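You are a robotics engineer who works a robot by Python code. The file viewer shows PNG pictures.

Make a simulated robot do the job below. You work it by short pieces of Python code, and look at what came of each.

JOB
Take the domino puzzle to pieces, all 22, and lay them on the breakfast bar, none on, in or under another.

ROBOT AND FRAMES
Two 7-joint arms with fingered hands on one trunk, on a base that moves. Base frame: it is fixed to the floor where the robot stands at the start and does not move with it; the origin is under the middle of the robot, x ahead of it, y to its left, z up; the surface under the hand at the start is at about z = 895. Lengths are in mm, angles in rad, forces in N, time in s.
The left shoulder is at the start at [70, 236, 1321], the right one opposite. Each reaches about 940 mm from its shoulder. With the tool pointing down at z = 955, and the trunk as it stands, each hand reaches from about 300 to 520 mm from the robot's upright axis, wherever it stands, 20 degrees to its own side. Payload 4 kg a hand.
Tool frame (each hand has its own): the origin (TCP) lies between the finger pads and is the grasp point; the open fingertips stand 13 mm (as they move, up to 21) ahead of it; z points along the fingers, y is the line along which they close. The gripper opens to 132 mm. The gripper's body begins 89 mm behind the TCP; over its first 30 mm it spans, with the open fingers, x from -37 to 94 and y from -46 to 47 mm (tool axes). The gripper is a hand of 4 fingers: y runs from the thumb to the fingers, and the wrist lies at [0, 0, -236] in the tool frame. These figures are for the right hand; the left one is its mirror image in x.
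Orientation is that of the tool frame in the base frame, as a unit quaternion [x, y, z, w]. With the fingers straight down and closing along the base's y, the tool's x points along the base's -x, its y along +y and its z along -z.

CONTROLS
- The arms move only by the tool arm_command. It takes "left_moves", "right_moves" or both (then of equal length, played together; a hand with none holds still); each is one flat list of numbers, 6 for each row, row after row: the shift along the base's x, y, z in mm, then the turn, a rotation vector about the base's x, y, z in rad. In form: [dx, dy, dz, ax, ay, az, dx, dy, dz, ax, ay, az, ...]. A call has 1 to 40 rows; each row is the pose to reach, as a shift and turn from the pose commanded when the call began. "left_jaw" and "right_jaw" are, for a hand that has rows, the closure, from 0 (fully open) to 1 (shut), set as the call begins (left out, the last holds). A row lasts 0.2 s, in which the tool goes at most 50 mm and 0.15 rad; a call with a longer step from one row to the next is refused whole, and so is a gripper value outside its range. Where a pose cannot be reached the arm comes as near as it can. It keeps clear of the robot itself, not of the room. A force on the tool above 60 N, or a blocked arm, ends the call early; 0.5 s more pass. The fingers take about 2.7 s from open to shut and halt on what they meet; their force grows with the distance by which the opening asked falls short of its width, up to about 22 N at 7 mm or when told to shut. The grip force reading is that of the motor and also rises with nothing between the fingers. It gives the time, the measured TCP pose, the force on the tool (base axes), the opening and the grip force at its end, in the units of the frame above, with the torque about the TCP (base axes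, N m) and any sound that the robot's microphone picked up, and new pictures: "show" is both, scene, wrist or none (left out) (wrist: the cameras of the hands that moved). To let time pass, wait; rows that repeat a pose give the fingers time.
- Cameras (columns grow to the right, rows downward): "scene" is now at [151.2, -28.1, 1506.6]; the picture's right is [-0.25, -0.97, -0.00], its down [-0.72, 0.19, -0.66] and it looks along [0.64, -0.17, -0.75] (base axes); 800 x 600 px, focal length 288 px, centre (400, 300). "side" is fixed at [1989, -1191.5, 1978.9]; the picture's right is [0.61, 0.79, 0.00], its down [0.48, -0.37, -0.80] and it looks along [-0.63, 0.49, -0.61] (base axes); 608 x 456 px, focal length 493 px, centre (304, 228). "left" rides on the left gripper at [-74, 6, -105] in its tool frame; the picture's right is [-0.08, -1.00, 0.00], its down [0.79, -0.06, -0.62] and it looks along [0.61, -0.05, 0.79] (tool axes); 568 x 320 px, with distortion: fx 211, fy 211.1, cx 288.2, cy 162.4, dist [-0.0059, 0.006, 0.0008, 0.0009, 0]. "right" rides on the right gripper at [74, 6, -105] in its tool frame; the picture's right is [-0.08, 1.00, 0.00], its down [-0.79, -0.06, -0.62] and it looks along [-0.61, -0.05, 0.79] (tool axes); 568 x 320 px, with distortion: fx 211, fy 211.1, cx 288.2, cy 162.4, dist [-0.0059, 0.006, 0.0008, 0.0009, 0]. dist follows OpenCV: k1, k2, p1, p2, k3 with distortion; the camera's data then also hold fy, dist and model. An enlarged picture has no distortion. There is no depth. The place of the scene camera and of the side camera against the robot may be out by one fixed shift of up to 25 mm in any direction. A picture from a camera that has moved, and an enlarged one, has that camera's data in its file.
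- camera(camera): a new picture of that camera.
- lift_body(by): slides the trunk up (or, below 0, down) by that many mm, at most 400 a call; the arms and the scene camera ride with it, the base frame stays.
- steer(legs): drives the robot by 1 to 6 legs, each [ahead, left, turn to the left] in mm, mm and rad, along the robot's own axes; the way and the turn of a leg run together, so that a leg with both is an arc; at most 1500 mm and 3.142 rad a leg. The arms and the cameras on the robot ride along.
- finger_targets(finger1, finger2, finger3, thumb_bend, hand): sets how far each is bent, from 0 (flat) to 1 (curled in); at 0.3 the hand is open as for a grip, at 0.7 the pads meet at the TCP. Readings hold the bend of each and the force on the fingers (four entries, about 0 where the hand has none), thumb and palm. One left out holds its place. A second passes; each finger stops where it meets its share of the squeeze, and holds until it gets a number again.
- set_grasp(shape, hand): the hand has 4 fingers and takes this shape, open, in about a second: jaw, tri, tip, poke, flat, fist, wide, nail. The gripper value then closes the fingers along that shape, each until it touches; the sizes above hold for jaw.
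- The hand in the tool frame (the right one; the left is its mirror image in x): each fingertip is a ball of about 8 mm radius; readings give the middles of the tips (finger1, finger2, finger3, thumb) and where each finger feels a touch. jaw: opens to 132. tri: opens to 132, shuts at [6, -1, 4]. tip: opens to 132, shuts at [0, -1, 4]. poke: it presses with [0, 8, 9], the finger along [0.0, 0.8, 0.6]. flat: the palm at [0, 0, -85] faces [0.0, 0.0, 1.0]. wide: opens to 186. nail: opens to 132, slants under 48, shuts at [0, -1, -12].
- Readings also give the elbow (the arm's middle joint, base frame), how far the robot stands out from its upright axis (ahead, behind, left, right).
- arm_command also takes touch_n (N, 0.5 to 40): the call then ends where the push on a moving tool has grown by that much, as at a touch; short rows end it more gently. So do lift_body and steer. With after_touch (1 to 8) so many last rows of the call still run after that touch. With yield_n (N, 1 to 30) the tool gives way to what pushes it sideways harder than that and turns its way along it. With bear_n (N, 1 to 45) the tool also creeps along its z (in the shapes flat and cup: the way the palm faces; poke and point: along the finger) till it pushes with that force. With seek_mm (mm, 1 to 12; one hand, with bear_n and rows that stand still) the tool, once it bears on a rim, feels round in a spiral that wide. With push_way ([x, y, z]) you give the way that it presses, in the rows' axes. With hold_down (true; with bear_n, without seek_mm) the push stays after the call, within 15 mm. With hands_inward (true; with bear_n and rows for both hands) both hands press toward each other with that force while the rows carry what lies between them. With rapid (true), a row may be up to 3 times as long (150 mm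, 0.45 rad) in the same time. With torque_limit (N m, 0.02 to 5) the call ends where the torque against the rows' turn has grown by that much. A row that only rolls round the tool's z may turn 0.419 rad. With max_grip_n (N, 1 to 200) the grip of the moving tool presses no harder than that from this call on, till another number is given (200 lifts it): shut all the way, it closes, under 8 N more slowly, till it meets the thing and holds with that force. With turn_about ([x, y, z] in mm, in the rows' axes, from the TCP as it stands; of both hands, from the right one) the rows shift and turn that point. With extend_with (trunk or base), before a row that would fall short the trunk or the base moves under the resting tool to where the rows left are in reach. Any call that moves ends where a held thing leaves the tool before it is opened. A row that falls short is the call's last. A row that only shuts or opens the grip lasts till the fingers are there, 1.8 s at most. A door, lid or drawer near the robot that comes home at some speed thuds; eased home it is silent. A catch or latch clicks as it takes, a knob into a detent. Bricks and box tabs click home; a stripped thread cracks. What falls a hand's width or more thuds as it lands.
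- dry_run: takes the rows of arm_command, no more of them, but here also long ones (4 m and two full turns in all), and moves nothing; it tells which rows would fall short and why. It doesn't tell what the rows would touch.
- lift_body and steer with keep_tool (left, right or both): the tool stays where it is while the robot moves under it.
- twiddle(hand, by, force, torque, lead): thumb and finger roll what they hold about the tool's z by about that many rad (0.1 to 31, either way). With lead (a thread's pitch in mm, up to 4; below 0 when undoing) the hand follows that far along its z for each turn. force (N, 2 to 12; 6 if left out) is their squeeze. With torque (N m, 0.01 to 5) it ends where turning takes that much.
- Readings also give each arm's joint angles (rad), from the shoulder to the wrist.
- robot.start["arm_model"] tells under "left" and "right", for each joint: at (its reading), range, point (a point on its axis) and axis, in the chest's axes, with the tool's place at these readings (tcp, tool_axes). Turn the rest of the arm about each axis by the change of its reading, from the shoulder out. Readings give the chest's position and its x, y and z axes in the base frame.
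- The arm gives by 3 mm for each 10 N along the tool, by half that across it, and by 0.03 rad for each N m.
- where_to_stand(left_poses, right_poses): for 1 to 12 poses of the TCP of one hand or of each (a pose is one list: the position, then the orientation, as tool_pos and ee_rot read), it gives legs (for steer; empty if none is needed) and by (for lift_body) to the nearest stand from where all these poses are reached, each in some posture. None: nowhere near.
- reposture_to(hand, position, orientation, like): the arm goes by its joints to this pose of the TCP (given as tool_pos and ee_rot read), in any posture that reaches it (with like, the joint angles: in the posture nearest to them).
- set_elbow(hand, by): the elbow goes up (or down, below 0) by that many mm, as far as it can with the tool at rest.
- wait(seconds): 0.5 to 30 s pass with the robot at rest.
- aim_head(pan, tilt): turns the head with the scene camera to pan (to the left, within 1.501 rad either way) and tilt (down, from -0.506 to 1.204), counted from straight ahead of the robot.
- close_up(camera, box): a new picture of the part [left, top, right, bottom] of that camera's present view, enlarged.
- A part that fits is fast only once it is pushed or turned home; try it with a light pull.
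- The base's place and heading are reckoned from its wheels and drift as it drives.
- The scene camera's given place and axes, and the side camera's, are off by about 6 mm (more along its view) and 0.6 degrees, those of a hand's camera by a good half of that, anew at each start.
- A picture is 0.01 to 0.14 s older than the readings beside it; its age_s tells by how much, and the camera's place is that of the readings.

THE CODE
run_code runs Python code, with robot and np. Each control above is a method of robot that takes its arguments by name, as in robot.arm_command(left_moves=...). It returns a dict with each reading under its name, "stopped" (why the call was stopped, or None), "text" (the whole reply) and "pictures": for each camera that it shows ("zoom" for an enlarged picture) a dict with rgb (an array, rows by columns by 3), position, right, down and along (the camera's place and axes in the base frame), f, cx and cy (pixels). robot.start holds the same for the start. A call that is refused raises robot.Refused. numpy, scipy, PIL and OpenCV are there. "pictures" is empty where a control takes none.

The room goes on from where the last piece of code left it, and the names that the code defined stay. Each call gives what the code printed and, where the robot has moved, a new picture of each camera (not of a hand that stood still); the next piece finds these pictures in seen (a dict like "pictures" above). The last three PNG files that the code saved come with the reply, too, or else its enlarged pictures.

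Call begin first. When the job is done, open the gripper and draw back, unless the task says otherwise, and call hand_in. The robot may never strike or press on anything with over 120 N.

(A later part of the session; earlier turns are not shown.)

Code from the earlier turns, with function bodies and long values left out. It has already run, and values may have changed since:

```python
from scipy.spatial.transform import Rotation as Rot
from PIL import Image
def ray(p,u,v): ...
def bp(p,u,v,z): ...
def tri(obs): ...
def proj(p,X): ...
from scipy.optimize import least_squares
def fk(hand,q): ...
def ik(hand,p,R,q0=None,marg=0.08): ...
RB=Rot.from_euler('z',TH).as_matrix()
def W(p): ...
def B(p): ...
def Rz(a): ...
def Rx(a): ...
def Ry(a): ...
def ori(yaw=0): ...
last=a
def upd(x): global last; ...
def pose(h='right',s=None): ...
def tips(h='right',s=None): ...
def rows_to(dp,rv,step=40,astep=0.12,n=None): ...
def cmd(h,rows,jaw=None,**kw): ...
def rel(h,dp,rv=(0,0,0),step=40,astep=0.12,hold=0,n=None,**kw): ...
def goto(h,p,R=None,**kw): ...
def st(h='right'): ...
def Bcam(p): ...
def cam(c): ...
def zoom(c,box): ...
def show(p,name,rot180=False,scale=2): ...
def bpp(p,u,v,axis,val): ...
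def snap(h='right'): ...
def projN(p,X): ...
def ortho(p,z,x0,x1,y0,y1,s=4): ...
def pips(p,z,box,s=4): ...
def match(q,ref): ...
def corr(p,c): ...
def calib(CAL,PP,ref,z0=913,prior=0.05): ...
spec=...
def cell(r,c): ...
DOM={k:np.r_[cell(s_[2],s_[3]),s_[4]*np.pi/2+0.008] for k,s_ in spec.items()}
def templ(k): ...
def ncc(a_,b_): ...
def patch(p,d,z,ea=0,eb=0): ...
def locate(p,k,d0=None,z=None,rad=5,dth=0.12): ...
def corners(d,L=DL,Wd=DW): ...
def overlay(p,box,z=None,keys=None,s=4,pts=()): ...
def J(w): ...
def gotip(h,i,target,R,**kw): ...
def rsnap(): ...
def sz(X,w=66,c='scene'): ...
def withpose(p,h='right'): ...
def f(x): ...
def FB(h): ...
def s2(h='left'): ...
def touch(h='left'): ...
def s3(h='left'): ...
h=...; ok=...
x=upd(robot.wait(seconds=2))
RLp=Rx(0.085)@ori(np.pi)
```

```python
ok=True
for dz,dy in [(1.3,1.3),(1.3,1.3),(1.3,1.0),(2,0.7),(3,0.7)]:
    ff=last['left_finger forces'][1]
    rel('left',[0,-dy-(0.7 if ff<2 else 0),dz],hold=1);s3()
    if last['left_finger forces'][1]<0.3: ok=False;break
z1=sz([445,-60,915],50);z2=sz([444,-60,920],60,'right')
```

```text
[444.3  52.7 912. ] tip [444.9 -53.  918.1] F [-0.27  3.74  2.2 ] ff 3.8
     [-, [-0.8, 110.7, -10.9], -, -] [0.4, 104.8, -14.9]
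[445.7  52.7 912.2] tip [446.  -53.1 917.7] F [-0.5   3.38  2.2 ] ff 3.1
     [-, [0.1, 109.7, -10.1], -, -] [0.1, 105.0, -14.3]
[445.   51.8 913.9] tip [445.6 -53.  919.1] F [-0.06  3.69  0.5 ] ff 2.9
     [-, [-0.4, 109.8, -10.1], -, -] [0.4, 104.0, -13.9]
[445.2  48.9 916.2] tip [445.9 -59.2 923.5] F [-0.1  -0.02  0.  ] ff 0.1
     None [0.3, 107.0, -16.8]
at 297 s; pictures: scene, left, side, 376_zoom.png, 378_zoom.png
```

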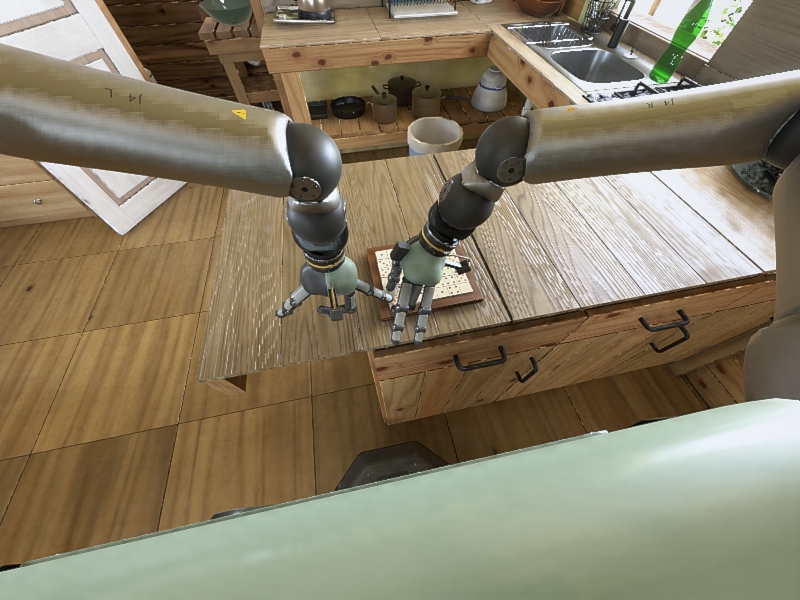

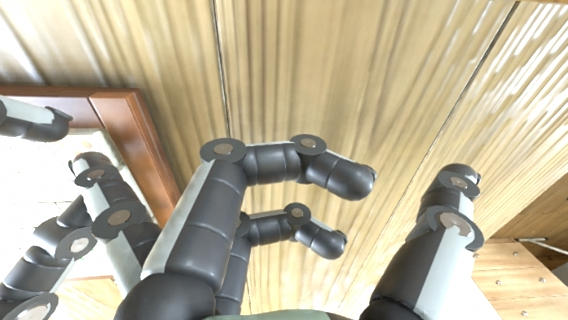

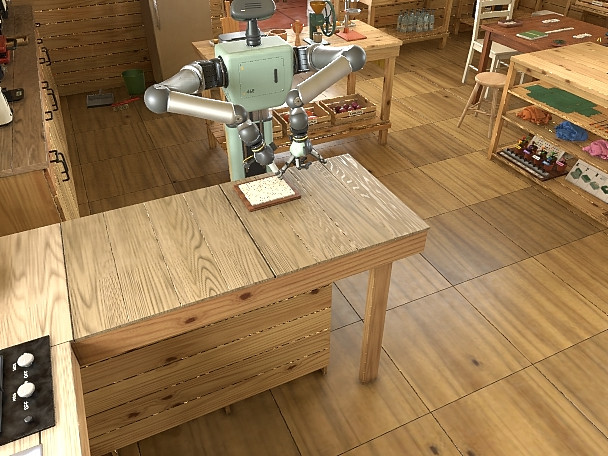

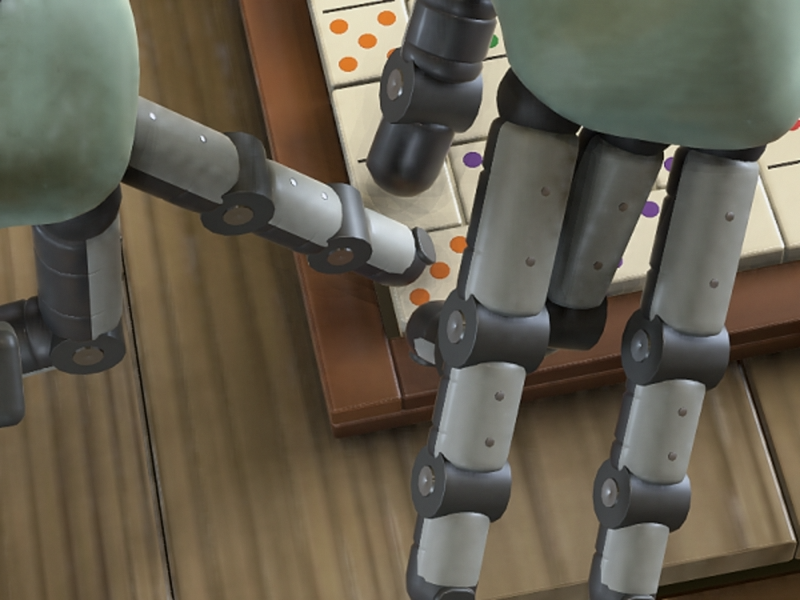

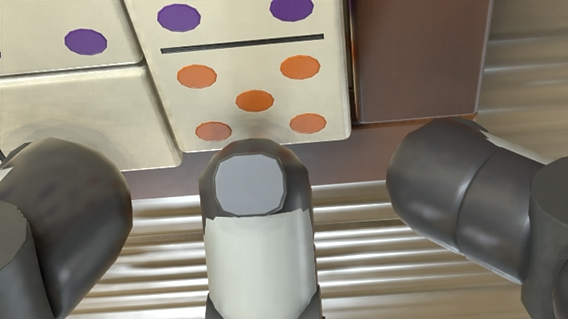

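```python
rel('left',[0,30,15],step=12)
x=upd(robot.finger_targets(finger2=0.11,hand='left'));upd(robot.wait(seconds=0.6));print(last['left_fingertips'],last['left_bend'])
RLp=Ry(-0.7)@ori(np.pi);print(RLp[:,2])
t=np.array(last['left_fingertips'][1]);P=np.array([446,-30,945])-RLp@t;p0,Rc=pose('left')
print(robot.dry_run(left_moves=[float(v) for v in np.r_[RB@(P-p0),RB@Rot.from_matrix(RLp@Rc.T).as_rotvec()]])['text'])
gotip('left',1,[446,-30,945],RLp,step=10,hold=1);print(tips('left'));st('left')
gotip('left',1,[446.5,-43,925],RLp,step=8,hold=1);print(tips('left'))
rel('left',[0,0,-12],step=0.8,touch_n=1.5);s3()
rel('left',[0,0,0],hold=3);s3()
z1=sz([445,-60,915],50);z2=sz([444,-55,915],48,'right')
```

```text
[[-22.5, -21.8, -44.1], [0.6, 92.7, -4.6], [23.8, -21.9, -44.6], [-0.2, -99.0, -11.8]] [1.0, 0.12, 1.0, 0.28]
[ 0.644  0.    -0.765]
every row is in reach
left fingertips at the last pose, as now bent (base frame): [[538.0, -64.0, 961.0], [552.0, -186.0, 947.0], [572.0, -72.0, 991.0], [593.0, 2.0, 952.0]]
[[405.2    84.005 961.384]
 [447.88  -30.75  946.761]
 [440.116  84.068 991.795]
 [443.474 160.991 950.955]]
left p [450.8  61.9 942.5] rv [-1.085  0.008  2.945] F [-0.38  0.32  0.4 ] w 72.1 ff [0.1, 0.1, 0.0, 0.0, 0.0, 0.0] t 301.7
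[[403.5    71.238 940.366]
 [446.293 -43.41  925.243]
 [438.486  71.239 970.697]
 [441.651 148.308 930.12 ]]
STOP: stopped in row 14 (left hand): the force on the tool changed by as much as was asked; the commanded pose now lies on the row's line, as far along as the tool got
[447.9  49.7 913.3] tip [445.1 -43.  917.7] F [-0.56  0.18  1.2 ] ff 1.1
     [-, [-3.9, 92.9, 0.0], -, -] [0.6, 92.7, -4.6]
[447.8  49.3 913.2] tip [444.8 -45.8 917.4] F [ 0.04 -0.04  0.48] ff 0.9
     [-, [-3.5, 95.2, -1.8], -, -] [0.5, 95.1, -5.1]
at 308 s; pictures: scene, left, side, 389_zoom.png, 391_zoom.png
```

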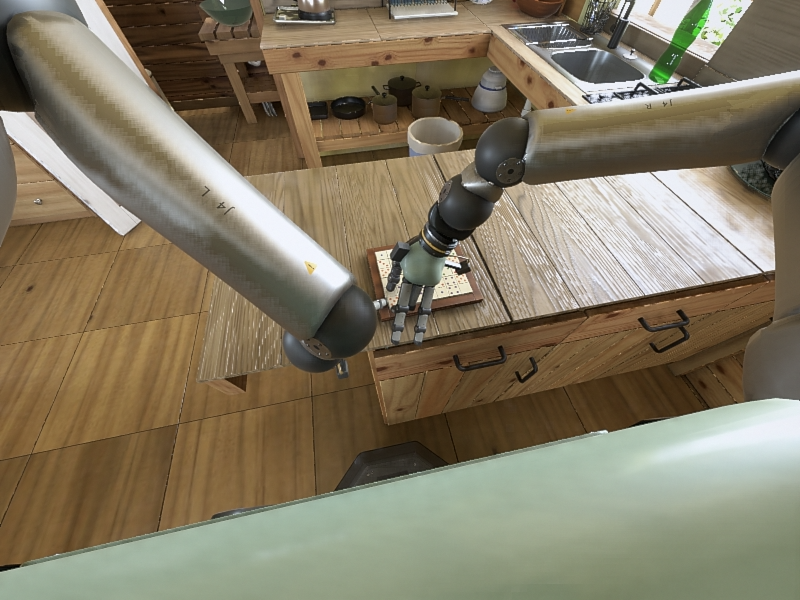

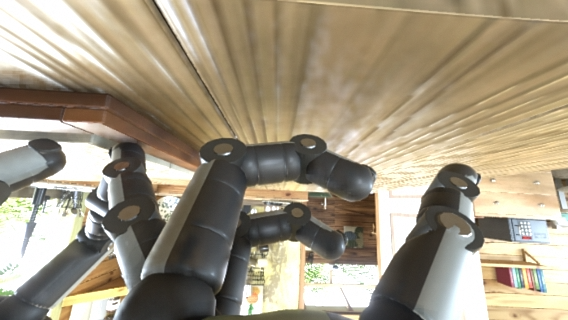

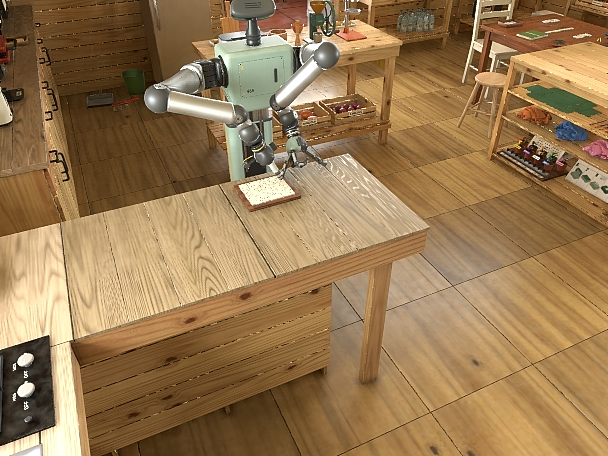

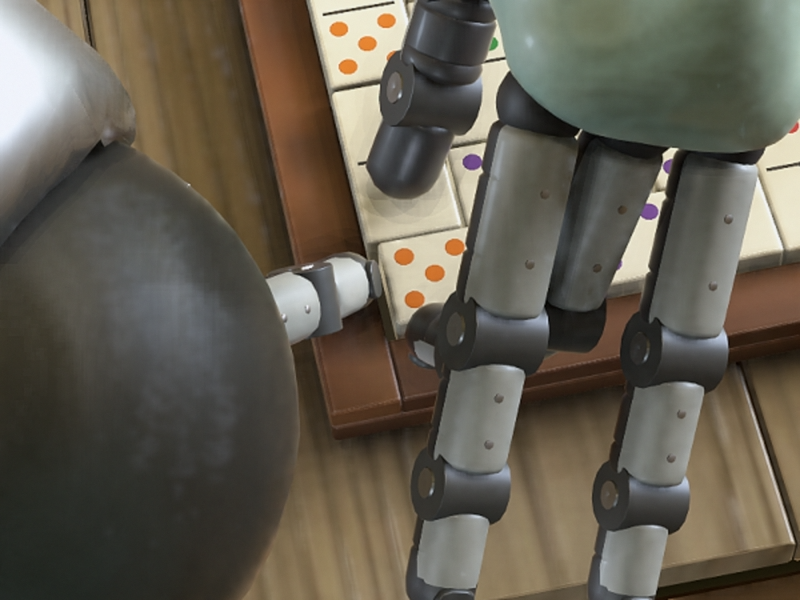

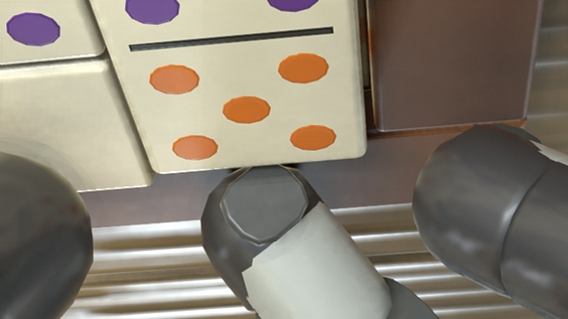

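```python
for i in range(8):
    rel('left',[0,-1.5,0],n=2,hold=2);s3()
    if FB('left')[1]>1.5 and last['left_finger forces'][1]>2: break
z1=sz([445,-55,915],48,'left');show(z1,'l.png',True);z2=sz([444,-55,915],48,'right');show(z2,'r.png',True)
```

```text
[447.3  48.2 912.3] tip [444.5 -46.9 916.8] F [-0.16  0.7   2.06] ff 0.6
     [-, [-5.4, 95.3, 0.2], -, -] [0.5, 95.1, -5.1]
[448.8  47.1 912.5] tip [443.9 -48.  917.6] F [-0.28  1.45  0.51] ff 0.4
     [-, [-5.1, 95.1, -0.4], -, -] [-0.4, 95.1, -7.0]
[449.7  44.7 910.5] tip [445.9 -47.6 914.9] F [-0.53  0.03  1.48] ff 1.6
     [-, [-3.7, 93.2, -1.0], -, -] [-0.3, 92.3, -5.6]
[448.5  43.7 911.6] tip [445.2 -48.4 916.7] F [-0.05  0.59  1.44] ff 1.7
     [-, [-4.0, 92.6, -1.2], -, -] [0.6, 92.1, -5.9]
[448.6  42.2 911.3] tip [445.4 -49.7 915.2] F [-0.15  1.11  2.14] ff 2.9
     [-, [-2.8, 92.4, -1.4], -, -] [-0.3, 91.9, -4.9]
[447.8  41.3 913.3] tip [444.6 -49.5 917.7] F [-0.1   1.48  2.1 ] ff 3.5
     [-, [-2.7, 94.1, -0.3], -, -] [0.2, 90.8, -5.3]
[448.3  39.2 912.1] tip [445.2 -49.4 915.8] F [-0.98  3.25  3.03] ff 5.2
     [-, [-2.4, 93.1, 1.1], -, -] [-0.1, 88.6, -4.3]
at 315 s; pictures: scene, left, side, l.png, r.png
```

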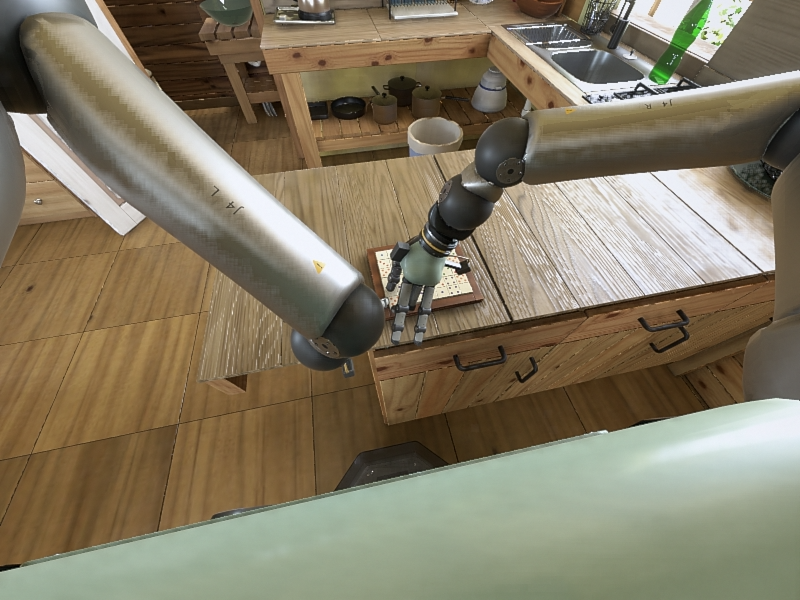

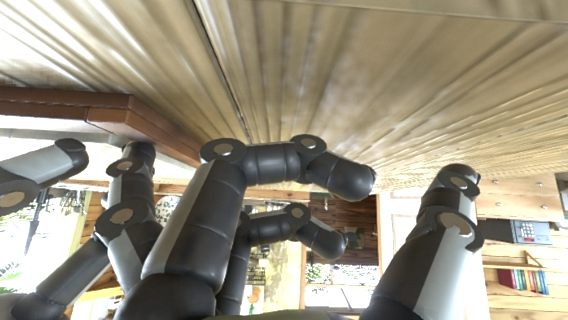

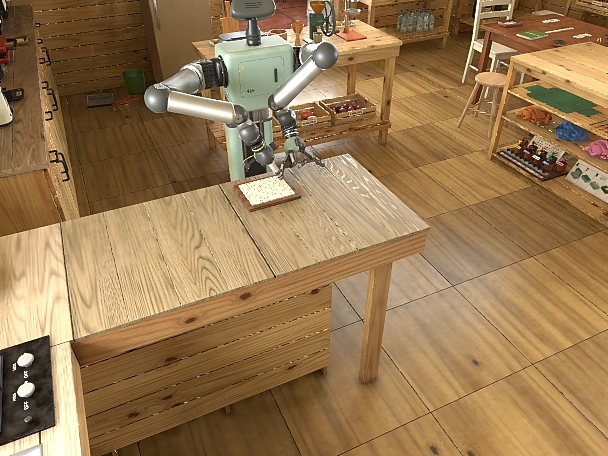

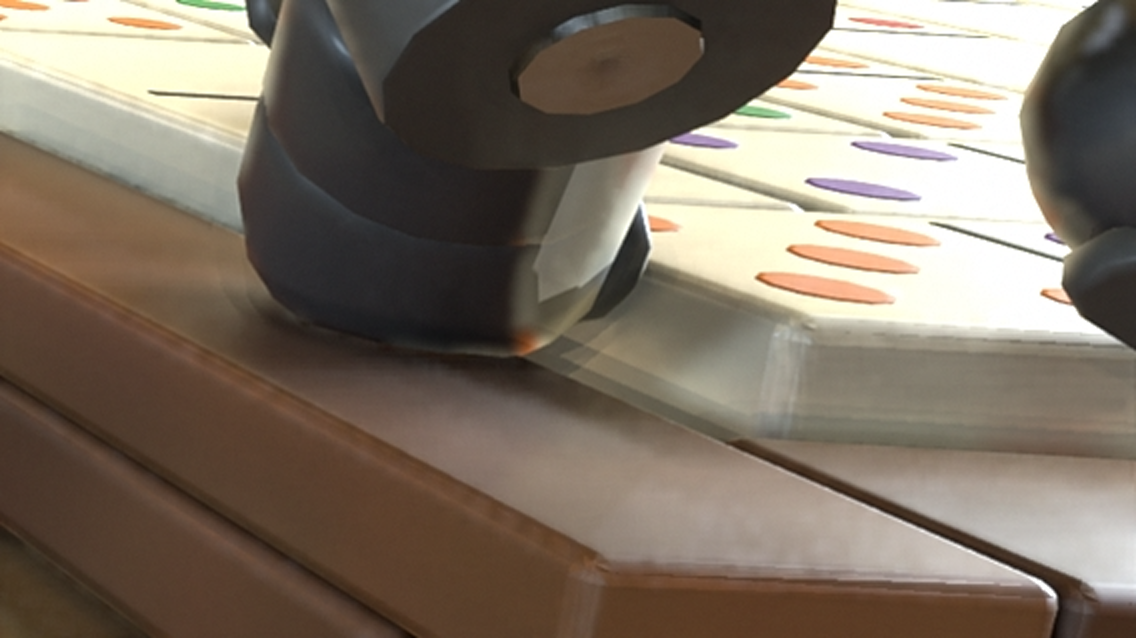

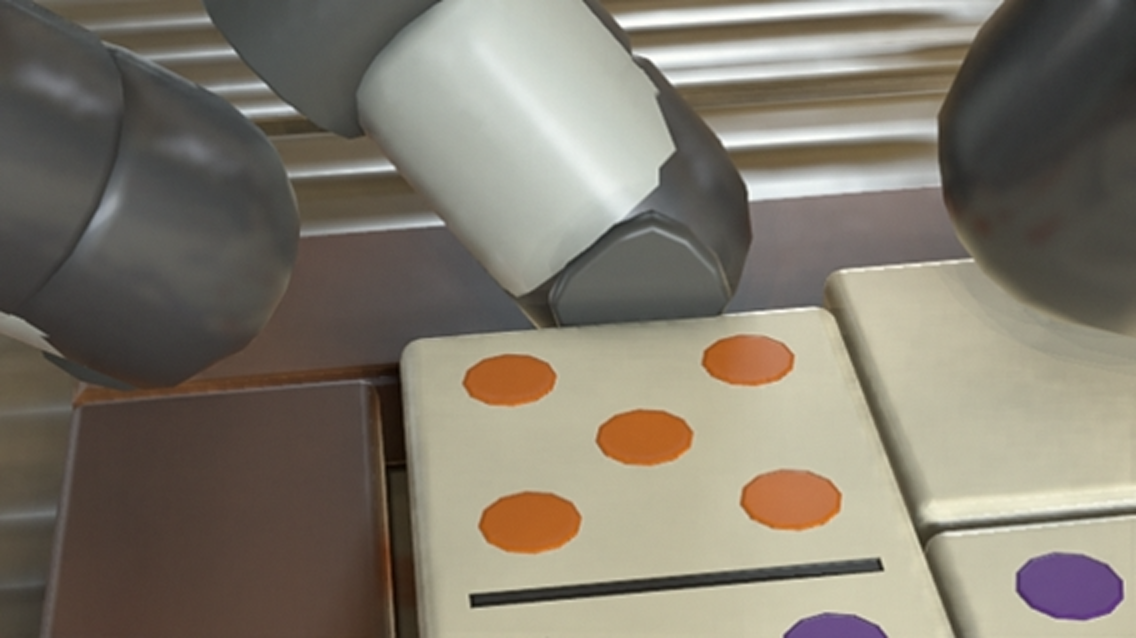

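```python
ok=True;h=0
for dz in [2,3,3,3,3,3,2,2]:
    dy=np.sqrt(51**2-h**2)-np.sqrt(51**2-(h+dz)**2); h+=dz
    ff=last['left_finger forces'][1]
    rel('left',[0,-dy-(0.9 if ff<1.8 else 0.25),dz],hold=0);s3()
    if last['left_finger forces'][1]<0.3: ok=False;break
    if tips('left')[1][2]>935.5: break
if ok:
    x=rel('right',[0,0,0],hold=4,jaw=1,max_grip_n=8);st();print(touch('right'),x['right_grip_force']);s2()
z1=sz([445,-65,922],70,'left');show(z1,'l.png',True);z2=sz([444,-60,922],70,'right');show(z2,'r.png',True)
```

```text
[446.9  40.3 913.6] tip [443.8 -48.2 917.3] F [0.17 1.89 0.7 ] ff 2.8
     [-, [-1.5, 93.2, 0.5], -, -] [-0.1, 88.6, -4.3]
[448.3  38.1 918. ] tip [446.4 -49.6 920.1] F [ 0.59  2.71 -1.3 ] ff 2.1
     [-, [-4.7, 95.8, 1.6], -, -] [-0.1, 87.7, -3.2]
[449.1  37.8 919.5] tip [447.  -50.  921.5] F [ 0.31  1.72 -0.3 ] ff 2.3
     [-, [-5.8, 95.9, 2.2], -, -] [-0.1, 87.7, -3.2]
[448.1  38.1 921.7] tip [445.9 -49.6 923.9] F [-0.64  1.8   0.2 ] ff 2.4
     [-, [-5.2, 94.5, 2.7], -, -] [-0.1, 87.7, -3.2]
[448.8  36.5 925.5] tip [446.8 -50.1 927.4] F [-0.53  2.24  0.4 ] ff 2.6
     [-, [-4.7, 95.0, 1.7], -, -] [0.0, 86.6, -2.8]
[447.6  36.1 928.8] tip [445.7 -50.5 930.7] F [0.51 2.59 0.5 ] ff 2.7
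     [-, [-5.3, 95.7, 2.5], -, -] [0.0, 86.6, -2.8]
[448.5  34.7 930. ] tip [447.6 -52.2 931.1] F [-1.03  3.46  0.7 ] ff 3.7
     [-, [-5.7, 93.7, 3.2], -, -] [0.0, 86.9, -1.6]
[448.9  34.  933.2] tip [447.7 -52.9 934.4] F [-0.74  3.53  1.5 ] ff 3.4
     [-, [-4.9, 93.1, 3.2], -, -] [0.0, 86.9, -1.6]
right p [445.2 -67.2 929.6] rv [ 0.368 -0.369  1.536] F [ 0.49 -0.26  0.01] w 20.7 ff [0.0, 7.5, 0.0, 0.1, 8.3, 0.1] t 321.3
[-, [0.1, 11.7, 5.2], -, [-0.1, -13.5, 3.1]] 8.6
[448.8  34.  933.3] tip [447.4 -52.9 934.6] F [-0.66  3.43  0.98] ff 3.7
at 321 s; pictures: scene, right, left, side, l.png, r.png
```

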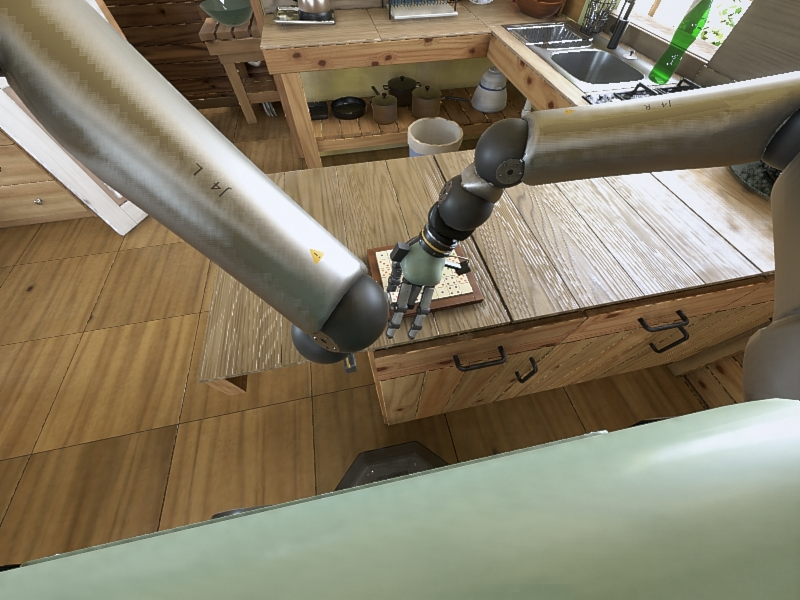

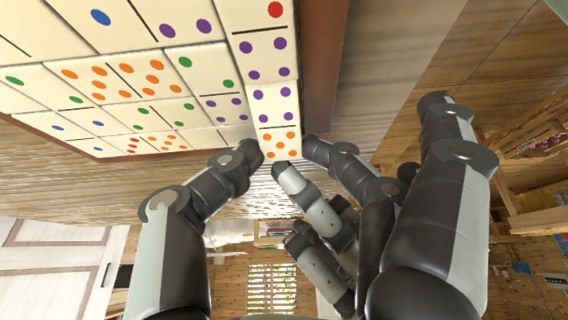

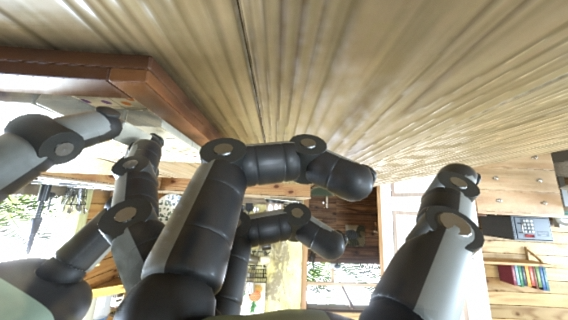

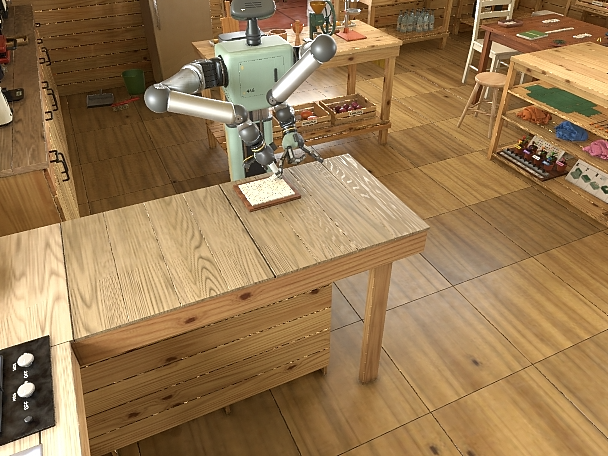

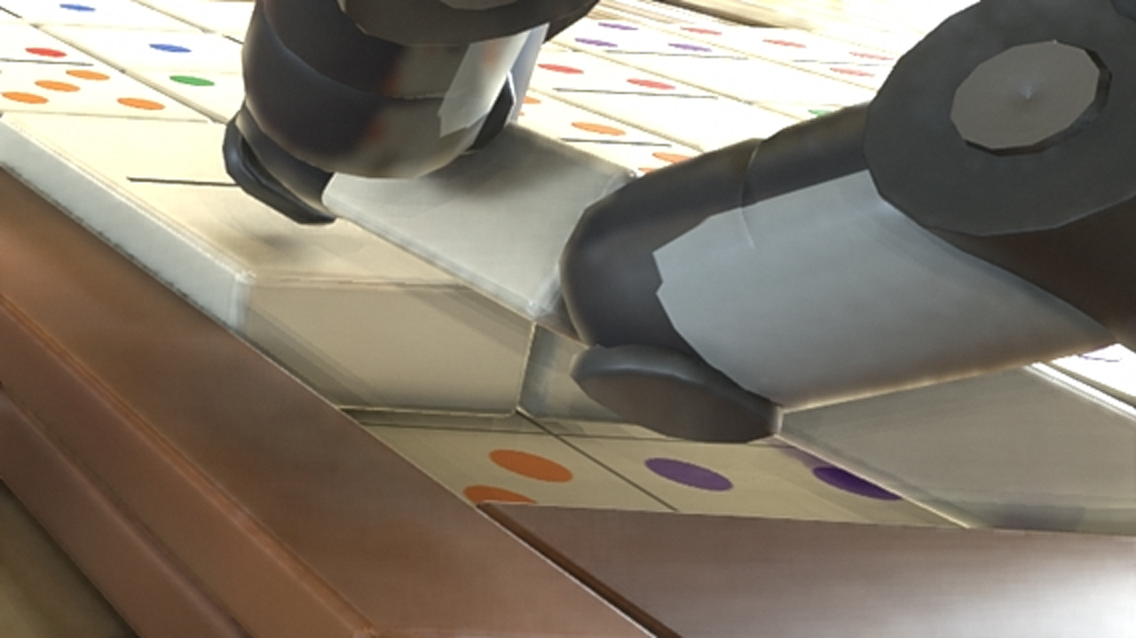

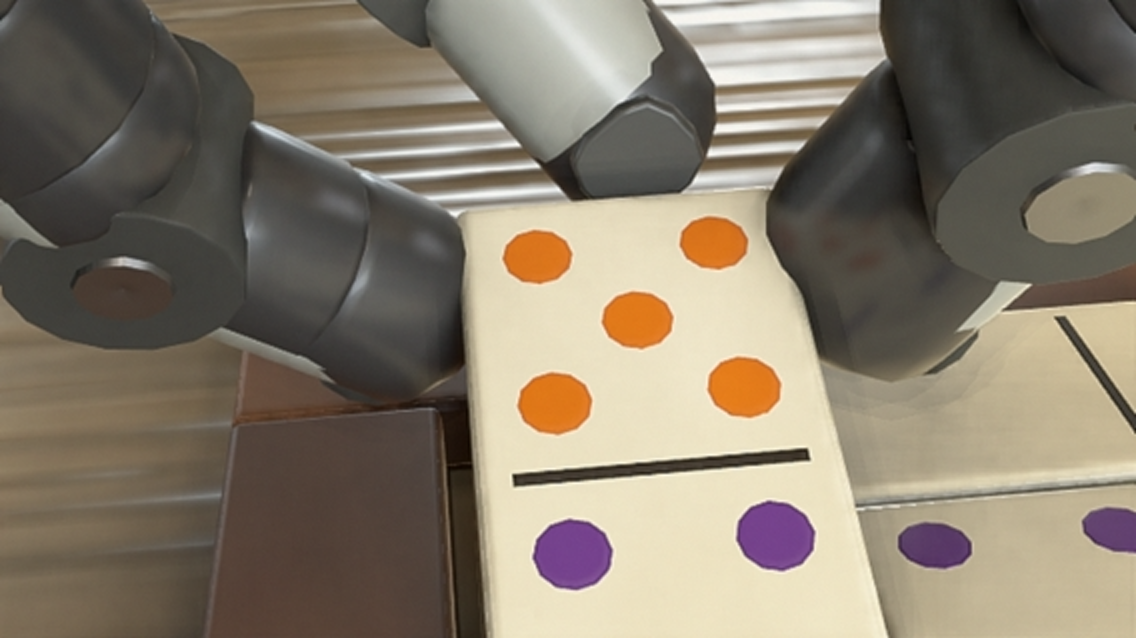

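```python
rel('left',[0,12,2],step=4)
rel('left',[0,50,25],step=20);st()
rel('right',[0,1.5,6],step=2,hold=1);st();print(touch('right'))
rel('right',[0,1,44],step=7,hold=1);st();print(touch('right'))
z1=sz(pose()[0]+[0,-10,-15],90,'left');show(z1,'l.png',True)
```

```text
right p [445.  -67.1 929.5] rv [ 0.372 -0.369  1.535] F [0.49 0.12 0.3 ] w 20.3 ff [0.1, 8.2, 0.0, 0.1, 8.2, 0.1] t 323.5
right p [445.4 -67.3 937.3] rv [ 0.372 -0.369  1.535] F [-0.12 -0.34 -0.9 ] w 20.3 ff [0.1, 8.2, 0.0, 0.0, 8.2, 0.0] t 324.5
[-, [0.2, 12.4, 5.1], -, [-0.6, -13.7, 3.1]]
right p [445.5 -65.6 980.9] rv [ 0.372 -0.369  1.535] F [-0.   -0.41  0.6 ] w 20.3 ff [0.0, 8.1, 0.1, 0.0, 8.2, 0.1] t 326.2
[-, [0.6, 11.8, 4.3], -, [-0.2, -13.5, 3.2]]
Traceback (most recent call last):
  File "code49", line 5, in <module>
    z1=sz(pose()[0]+[0,-10,-15],90,'left');show(z1,'l.png',True)
  File "code19", line 3, in sz
    return zoom(c,[u-w,v-h,u+w,v+h])
  File "code8", line 42, in zoom
    def zoom(c,box): return Bcam(robot.close_up(camera=c,box=[int(round(x)) for x in box])['pictures']['zoom'])
                                 ~~~~~~~~~~~~~~^^^^^^^^^^^^^^^^^^^^^^^^^^^^^^^^^^^^^^^^^^^
Refused: -109 is not a number from 0 to 568
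at 326 s; pictures: scene, right, left, side
```

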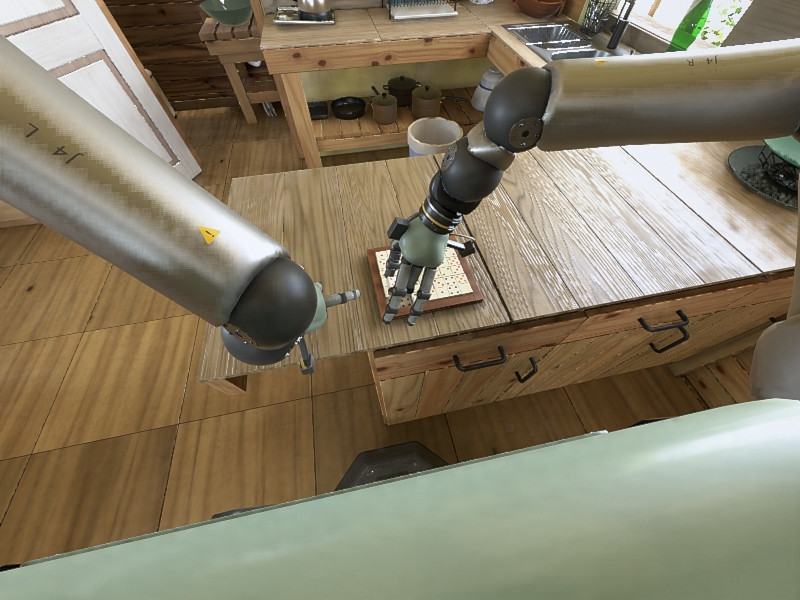

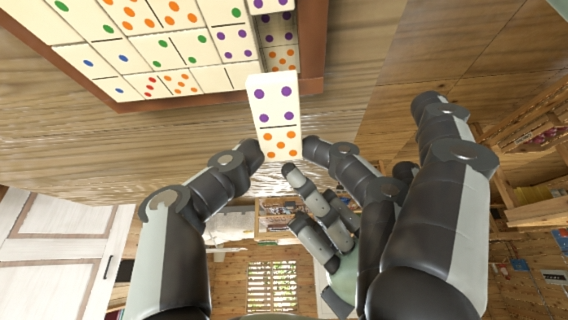

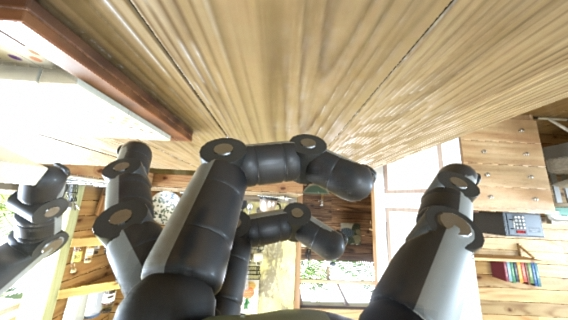

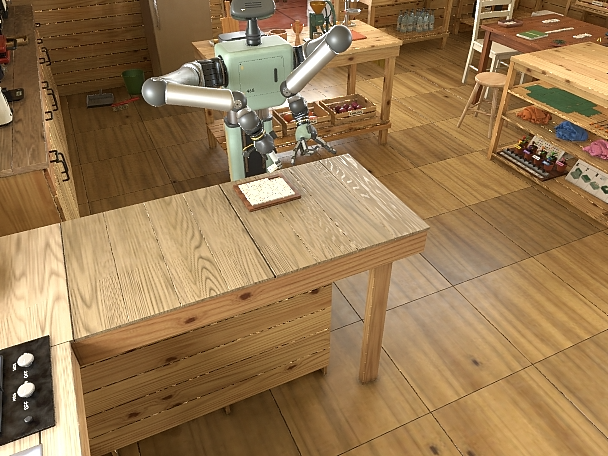

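```python
def sz(X,w=66,c='scene'):
    p=cam(c);u,v=proj(p,X);H_,W_=p['rgb'].shape[:2];h=w*H_/W_
    u=np.clip(u,w,W_-w);v=np.clip(v,h,H_-h)
    return zoom(c,[u-w,v-h,u+w,v+h])
print(last['right_fingertips'],last['right_bend'])
goto('left',[450,200,1040],Ry(-0.2)@ori(np.pi),step=40)
goto('left',[430,300,1090],ori(np.pi),step=40);st('left')
p=rsnap()
uv=np.array([(259,93),(287,91),(263,118),(290,115),(267,137),(291,134),(280,145),(271,155),(293,152)],float)
loc=np.array([[-19.45,6.75],[-19.45,-6.75],[-5.95,6.75],[-5.95,-6.75],[5.95,6.75],[5.95,-6.75],[12.7,0],[19.45,6.75],[19.45,-6.75]])
def f(x):
    R=Rot.from_rotvec(x[3:]).as_matrix();X=np.c_[loc[:,1],loc[:,0],np.zeros(9)]@R.T+x[:3]
    return (projN(p,X)-uv).ravel()
s=least_squares(f,[445,-85,972,0.4,0,0]);print(s.x,np.abs(s.fun).max(),pose()[0],tips())
```

```text
[[22.6, 77.1, 2.7], [-0.2, 17.3, 4.7], [-23.1, 77.2, 3.9], [-0.5, -19.3, 3.9]] [0.26, 0.65, 0.26, 0.63]
left p [ 430.6  301.6 1090.4] rv [ 0.006  0.004 -3.14 ] F [-0.46  0.2   0.5 ] w 72.1 ff [0.1, 0.0, 0.1, 0.1, 0.0, 0.0] t 329.0
[444.941 -84.371 974.945   0.372  -0.06   -0.009] 0.6817433022294068 [444.617 -64.258 981.5  ] [[367.422 -82.923 969.048]
 [427.311 -61.889 977.46 ]
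 [367.505 -41.687 988.785]
 [463.913 -62.094 978.195]]
at 329 s; pictures: scene, left, side
```

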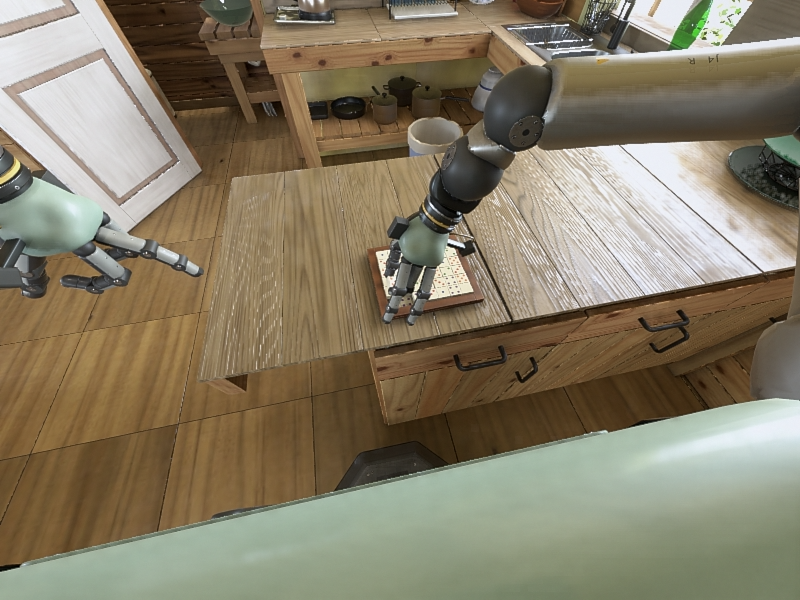

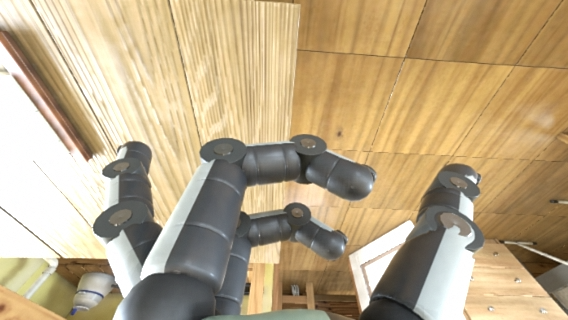

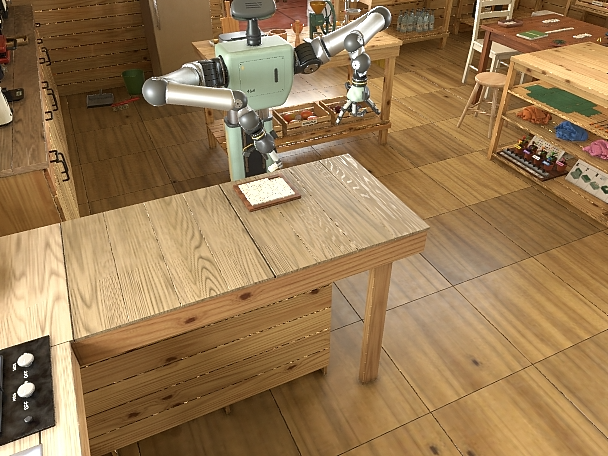

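```python
Rp=Rx(0.15)@ori(np.pi/2)
goto('right',[480,-150,975],Rp,step=30,astep=0.08)
p0,Rc=pose()
for tgt in ([600,-500,912],[540,-570,912],[600,-570,912],[650,-200,912],[660,-300,912]):
    print(tgt,robot.dry_run(right_moves=[float(v) for v in np.r_[RB@(np.array(tgt)-p0),0,0,0]])['text'].split('\n')[0])
goto('right',[595,-305,960],Rp,step=30);st()
goto('right',[595,-305,920],Rp,step=12);st()
rel('right',[0,0,-16],step=1.5,touch_n=2);st();print(touch('right'))
z1=sz([595,-320,905],50)
```

```text
[600, -500, 912] every row is in reach
[540, -570, 912] every row is in reach
[600, -570, 912] every row is in reach
[650, -200, 912] every row is in reach
[660, -300, 912] every row is in reach
right p [ 595.8 -304.2  958.4] rv [ 0.12  -0.123  1.568] F [ 0.12 -0.07  0.2 ] w 20.2 ff [0.0, 8.1, 0.1, 0.1, 8.1, 0.1] t 332.7
right p [ 592.3 -304.4  920.8] rv [ 0.116 -0.107  1.567] F [-0.3  -0.48 -0.8 ] w 20.2 ff [0.0, 8.1, 0.1, 0.1, 8.0, 0.0] t 334.0
STOP: stopped in row 9 (right hand): the force on the tool changed by as much as was asked; the commanded pose now lies on the row's line, as far along as the tool got
right p [ 594.3 -306.1  909.7] rv [ 0.114 -0.11   1.57 ] F [-0.39 -0.09 -0.5 ] w 20.8 ff [0.0, 8.3, 0.0, 0.0, 8.4, 0.0] t 336.4
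[-, [-0.3, 12.3, 5.3], -, [1.0, -14.1, 3.5]]
at 336 s; pictures: scene, right, side, 440_zoom.png
```

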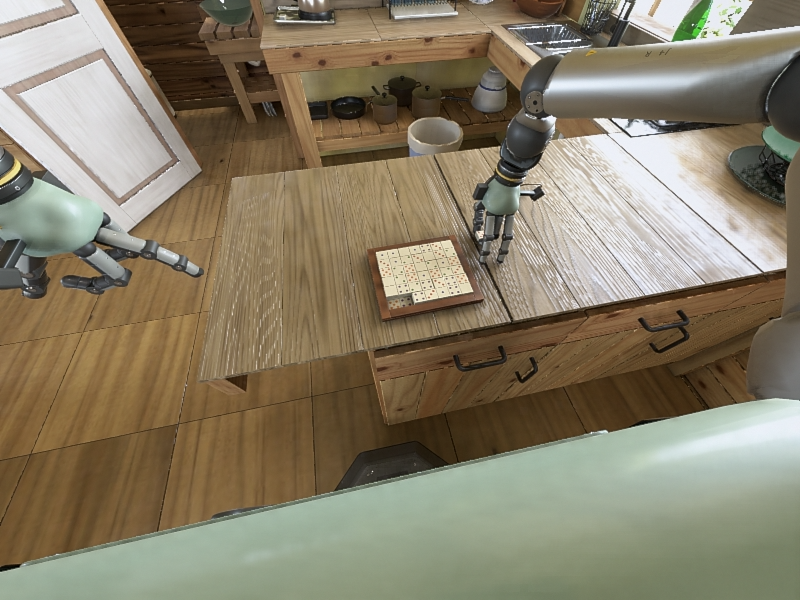

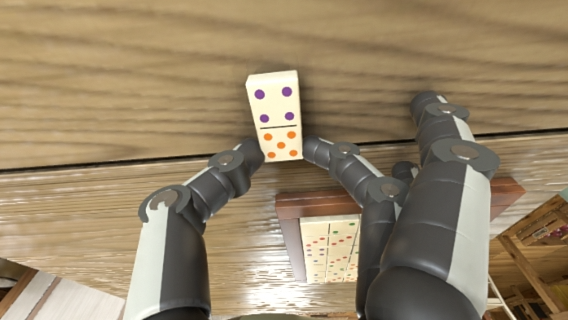

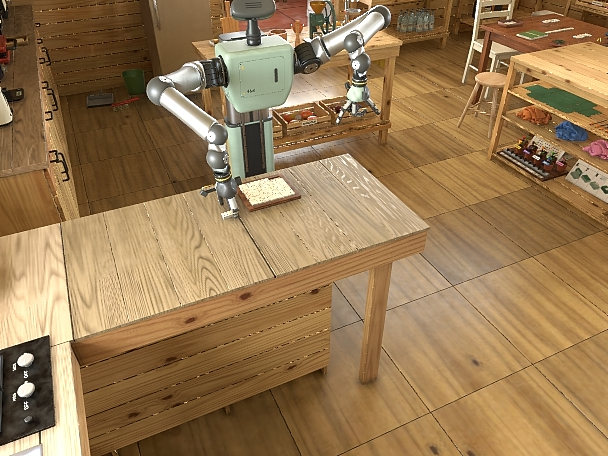

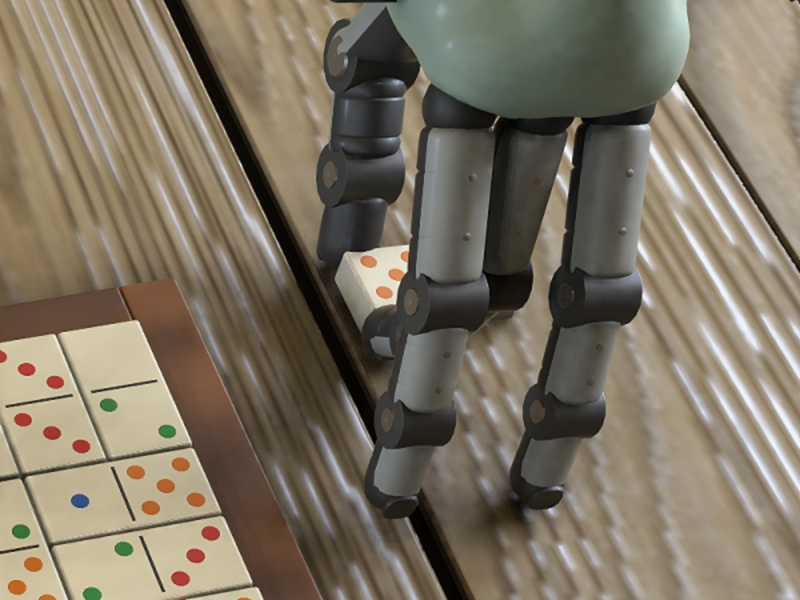

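```python
x=rel('right',[0,0,0],hold=2,jaw=J(36));st();print(x['right_fingertips'])
rel('right',[0,0,55],step=15);st()
for w in (22,15,0,36):
    x=rel('right',[0,0,0],hold=5,jaw=J(w));print(w,x['right_width'],x['right_fingertips'],x['right_bend'])
z1=sz([595,-320,905],50)
```

```text
right p [ 593.  -306.   909.1] rv [ 0.114 -0.11   1.57 ] F [0.06 0.18 0.16] w 35.2 ff [0.1, 0.0, 0.0, 0.0, 0.0, 0.0] t 338.1
[[22.9, 102.3, -11.8], [-0.1, 26.2, 5.7], [-22.6, 101.5, -12.3], [0.4, -28.3, 3.4]]
right p [ 593.2 -306.2  965.6] rv [ 0.114 -0.11   1.567] F [ 0.78  0.19 -0.7 ] w 35.2 ff [0.1, 0.1, 0.0, 0.0, 0.0, 0.0] t 339.5
22 21.5 [[23.0, 103.9, -12.5], [-0.1, 19.1, 4.7], [-23.0, 103.1, -13.4], [-0.5, -20.2, 3.4]] [0.01, 0.63, 0.01, 0.64]
15 15.4 [[22.2, 102.3, -12.2], [-1.1, 15.6, 5.9], [-23.5, 102.4, -12.5], [0.1, -17.2, 3.5]] [0.01, 0.66, 0.01, 0.66]
0 0.0 [[22.7, 80.2, 3.0], [0.5, 6.2, 4.8], [-22.8, 80.1, 2.3], [-0.1, -5.7, 3.9]] [0.24, 0.71, 0.24, 0.7]
36 35.7 [[22.8, 102.1, -11.7], [-0.6, 26.3, 5.1], [-22.6, 102.2, -12.1], [-0.5, -26.7, 3.6]] [0.01, 0.59, 0.01, 0.59]
at 347 s; pictures: scene, right, side, 449_zoom.png
```

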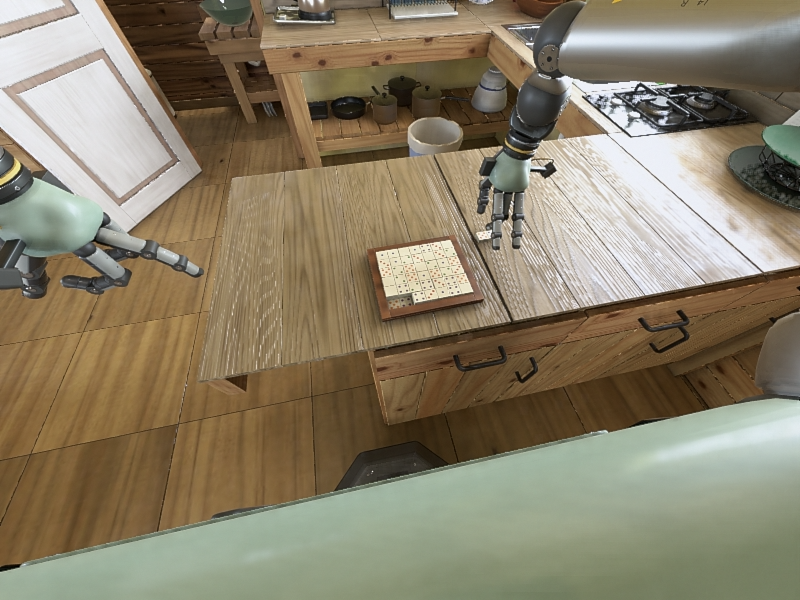

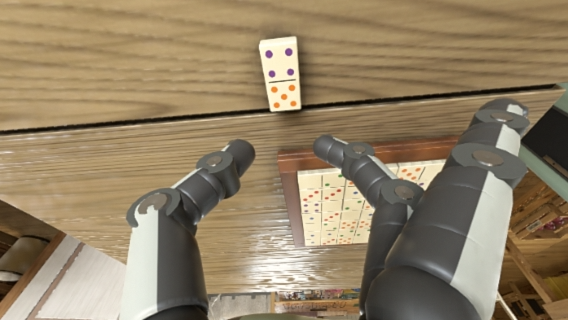

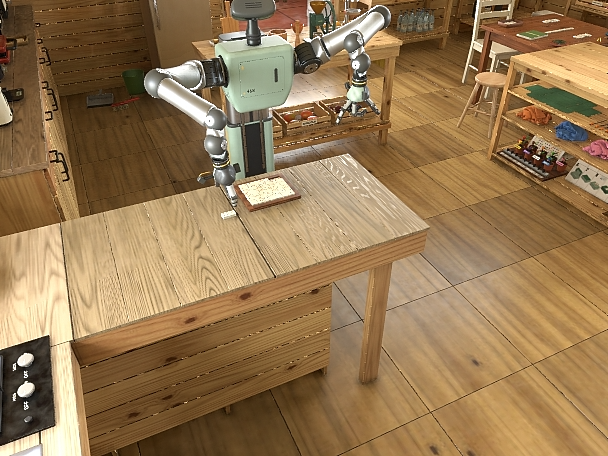

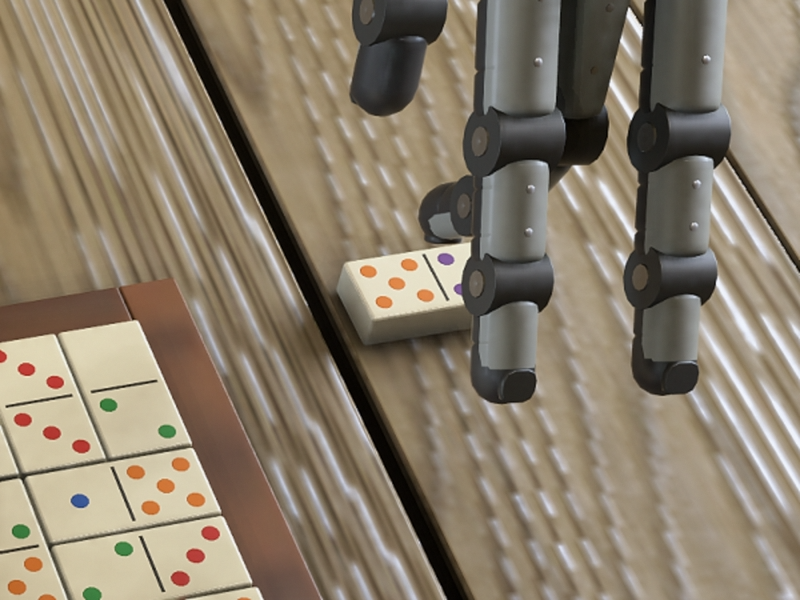

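```python
PLACED={'T':(594,-326)}
INTRAY=[k for k in spec if k!='T']
def goto2(h,p,R=None,tol=1.5,**kw):
    x=goto(h,p,R,**kw)
    e=np.array(p,float)-pose(h)[0]
    if np.linalg.norm(e)>tol+1.5: x=goto(h,p,R)
    return x
def survey(keys=None,pos=(485,-135,975),yaw=0,rad=7,jaw=None,verbose=True):
    goto('right',pos,ori(yaw),jaw=jaw,step=45,astep=0.14);p=rsnap()
    for k in keys or INTRAY:
        d,sc=locate(p,k,rad=rad,dth=0.04)
        if verbose: print(k,d.round(2),round(sc,2),(d-DOM[k]).round(2))
        if sc>0.8: DOM[k]=d
    return p
for k in INTRAY: DOM[k]=DOM[k]+[0,-6,0]
p=survey(jaw=0)
Image.fromarray(overlay(p,(400,620,-270,-20),keys=INTRAY)).save('o.png')
```

```text
A [573.44 -74.32   1.59] 0.95 [0.21 3.07 0.01]
B [ 574.52 -126.2     1.61] 0.93 [0.9  2.93 0.03]
C [ 562.72 -165.54    0.03] 0.95 [1.65 2.61 0.02]
D [ 563.5  -191.39    0.02] 0.94 [2.29 2.63 0.02]
E [ 564.1  -217.42    0.02] 0.93 [2.65 2.56 0.01]
F [535.   -62.43   0.02] 0.95 [0.77 2.25 0.01]
G [ 548.23 -101.15    1.59] 0.95 [0.69 2.31 0.01]
H [ 536.11 -140.33    0.03] 0.95 [1.23 2.17 0.02]
I [509.88 -89.04   0.02] 0.97 [1.29 1.75 0.01]
J [ 510.18 -115.02    0.02] 0.95 [1.42 1.67 0.01]
K [ 510.92 -166.82    0.02] 0.96 [1.71 1.68 0.02]
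L [ 524.82 -205.32    1.6 ] 0.94 [2.37 1.93 0.02]
M [484.27 -63.72   0.02] 0.9 [1.89 1.6  0.02]
N [ 484.63 -141.52    0.03] 0.97 [1.55 1.29 0.02]
O [ 498.94 -205.91    1.6 ] 0.96 [2.36 1.54 0.02]
P [ 471.84 -102.88    1.58] 0.97 [2.05 1.13 0.  ]
Q [ 459.57 -169.68    0.02] 0.96 [ 2.17 -0.75  0.01]
R [ 460.11 -195.09    0.03] 0.97 [ 2.51 -0.29  0.02]
S [ 460.59 -220.48    0.03] 0.93 [2.79 0.24 0.02]
U [ 445.93 -131.98    1.6 ] 0.96 [ 1.82 -1.86  0.02]
at 351 s; pictures: scene, right, side, o.png
```

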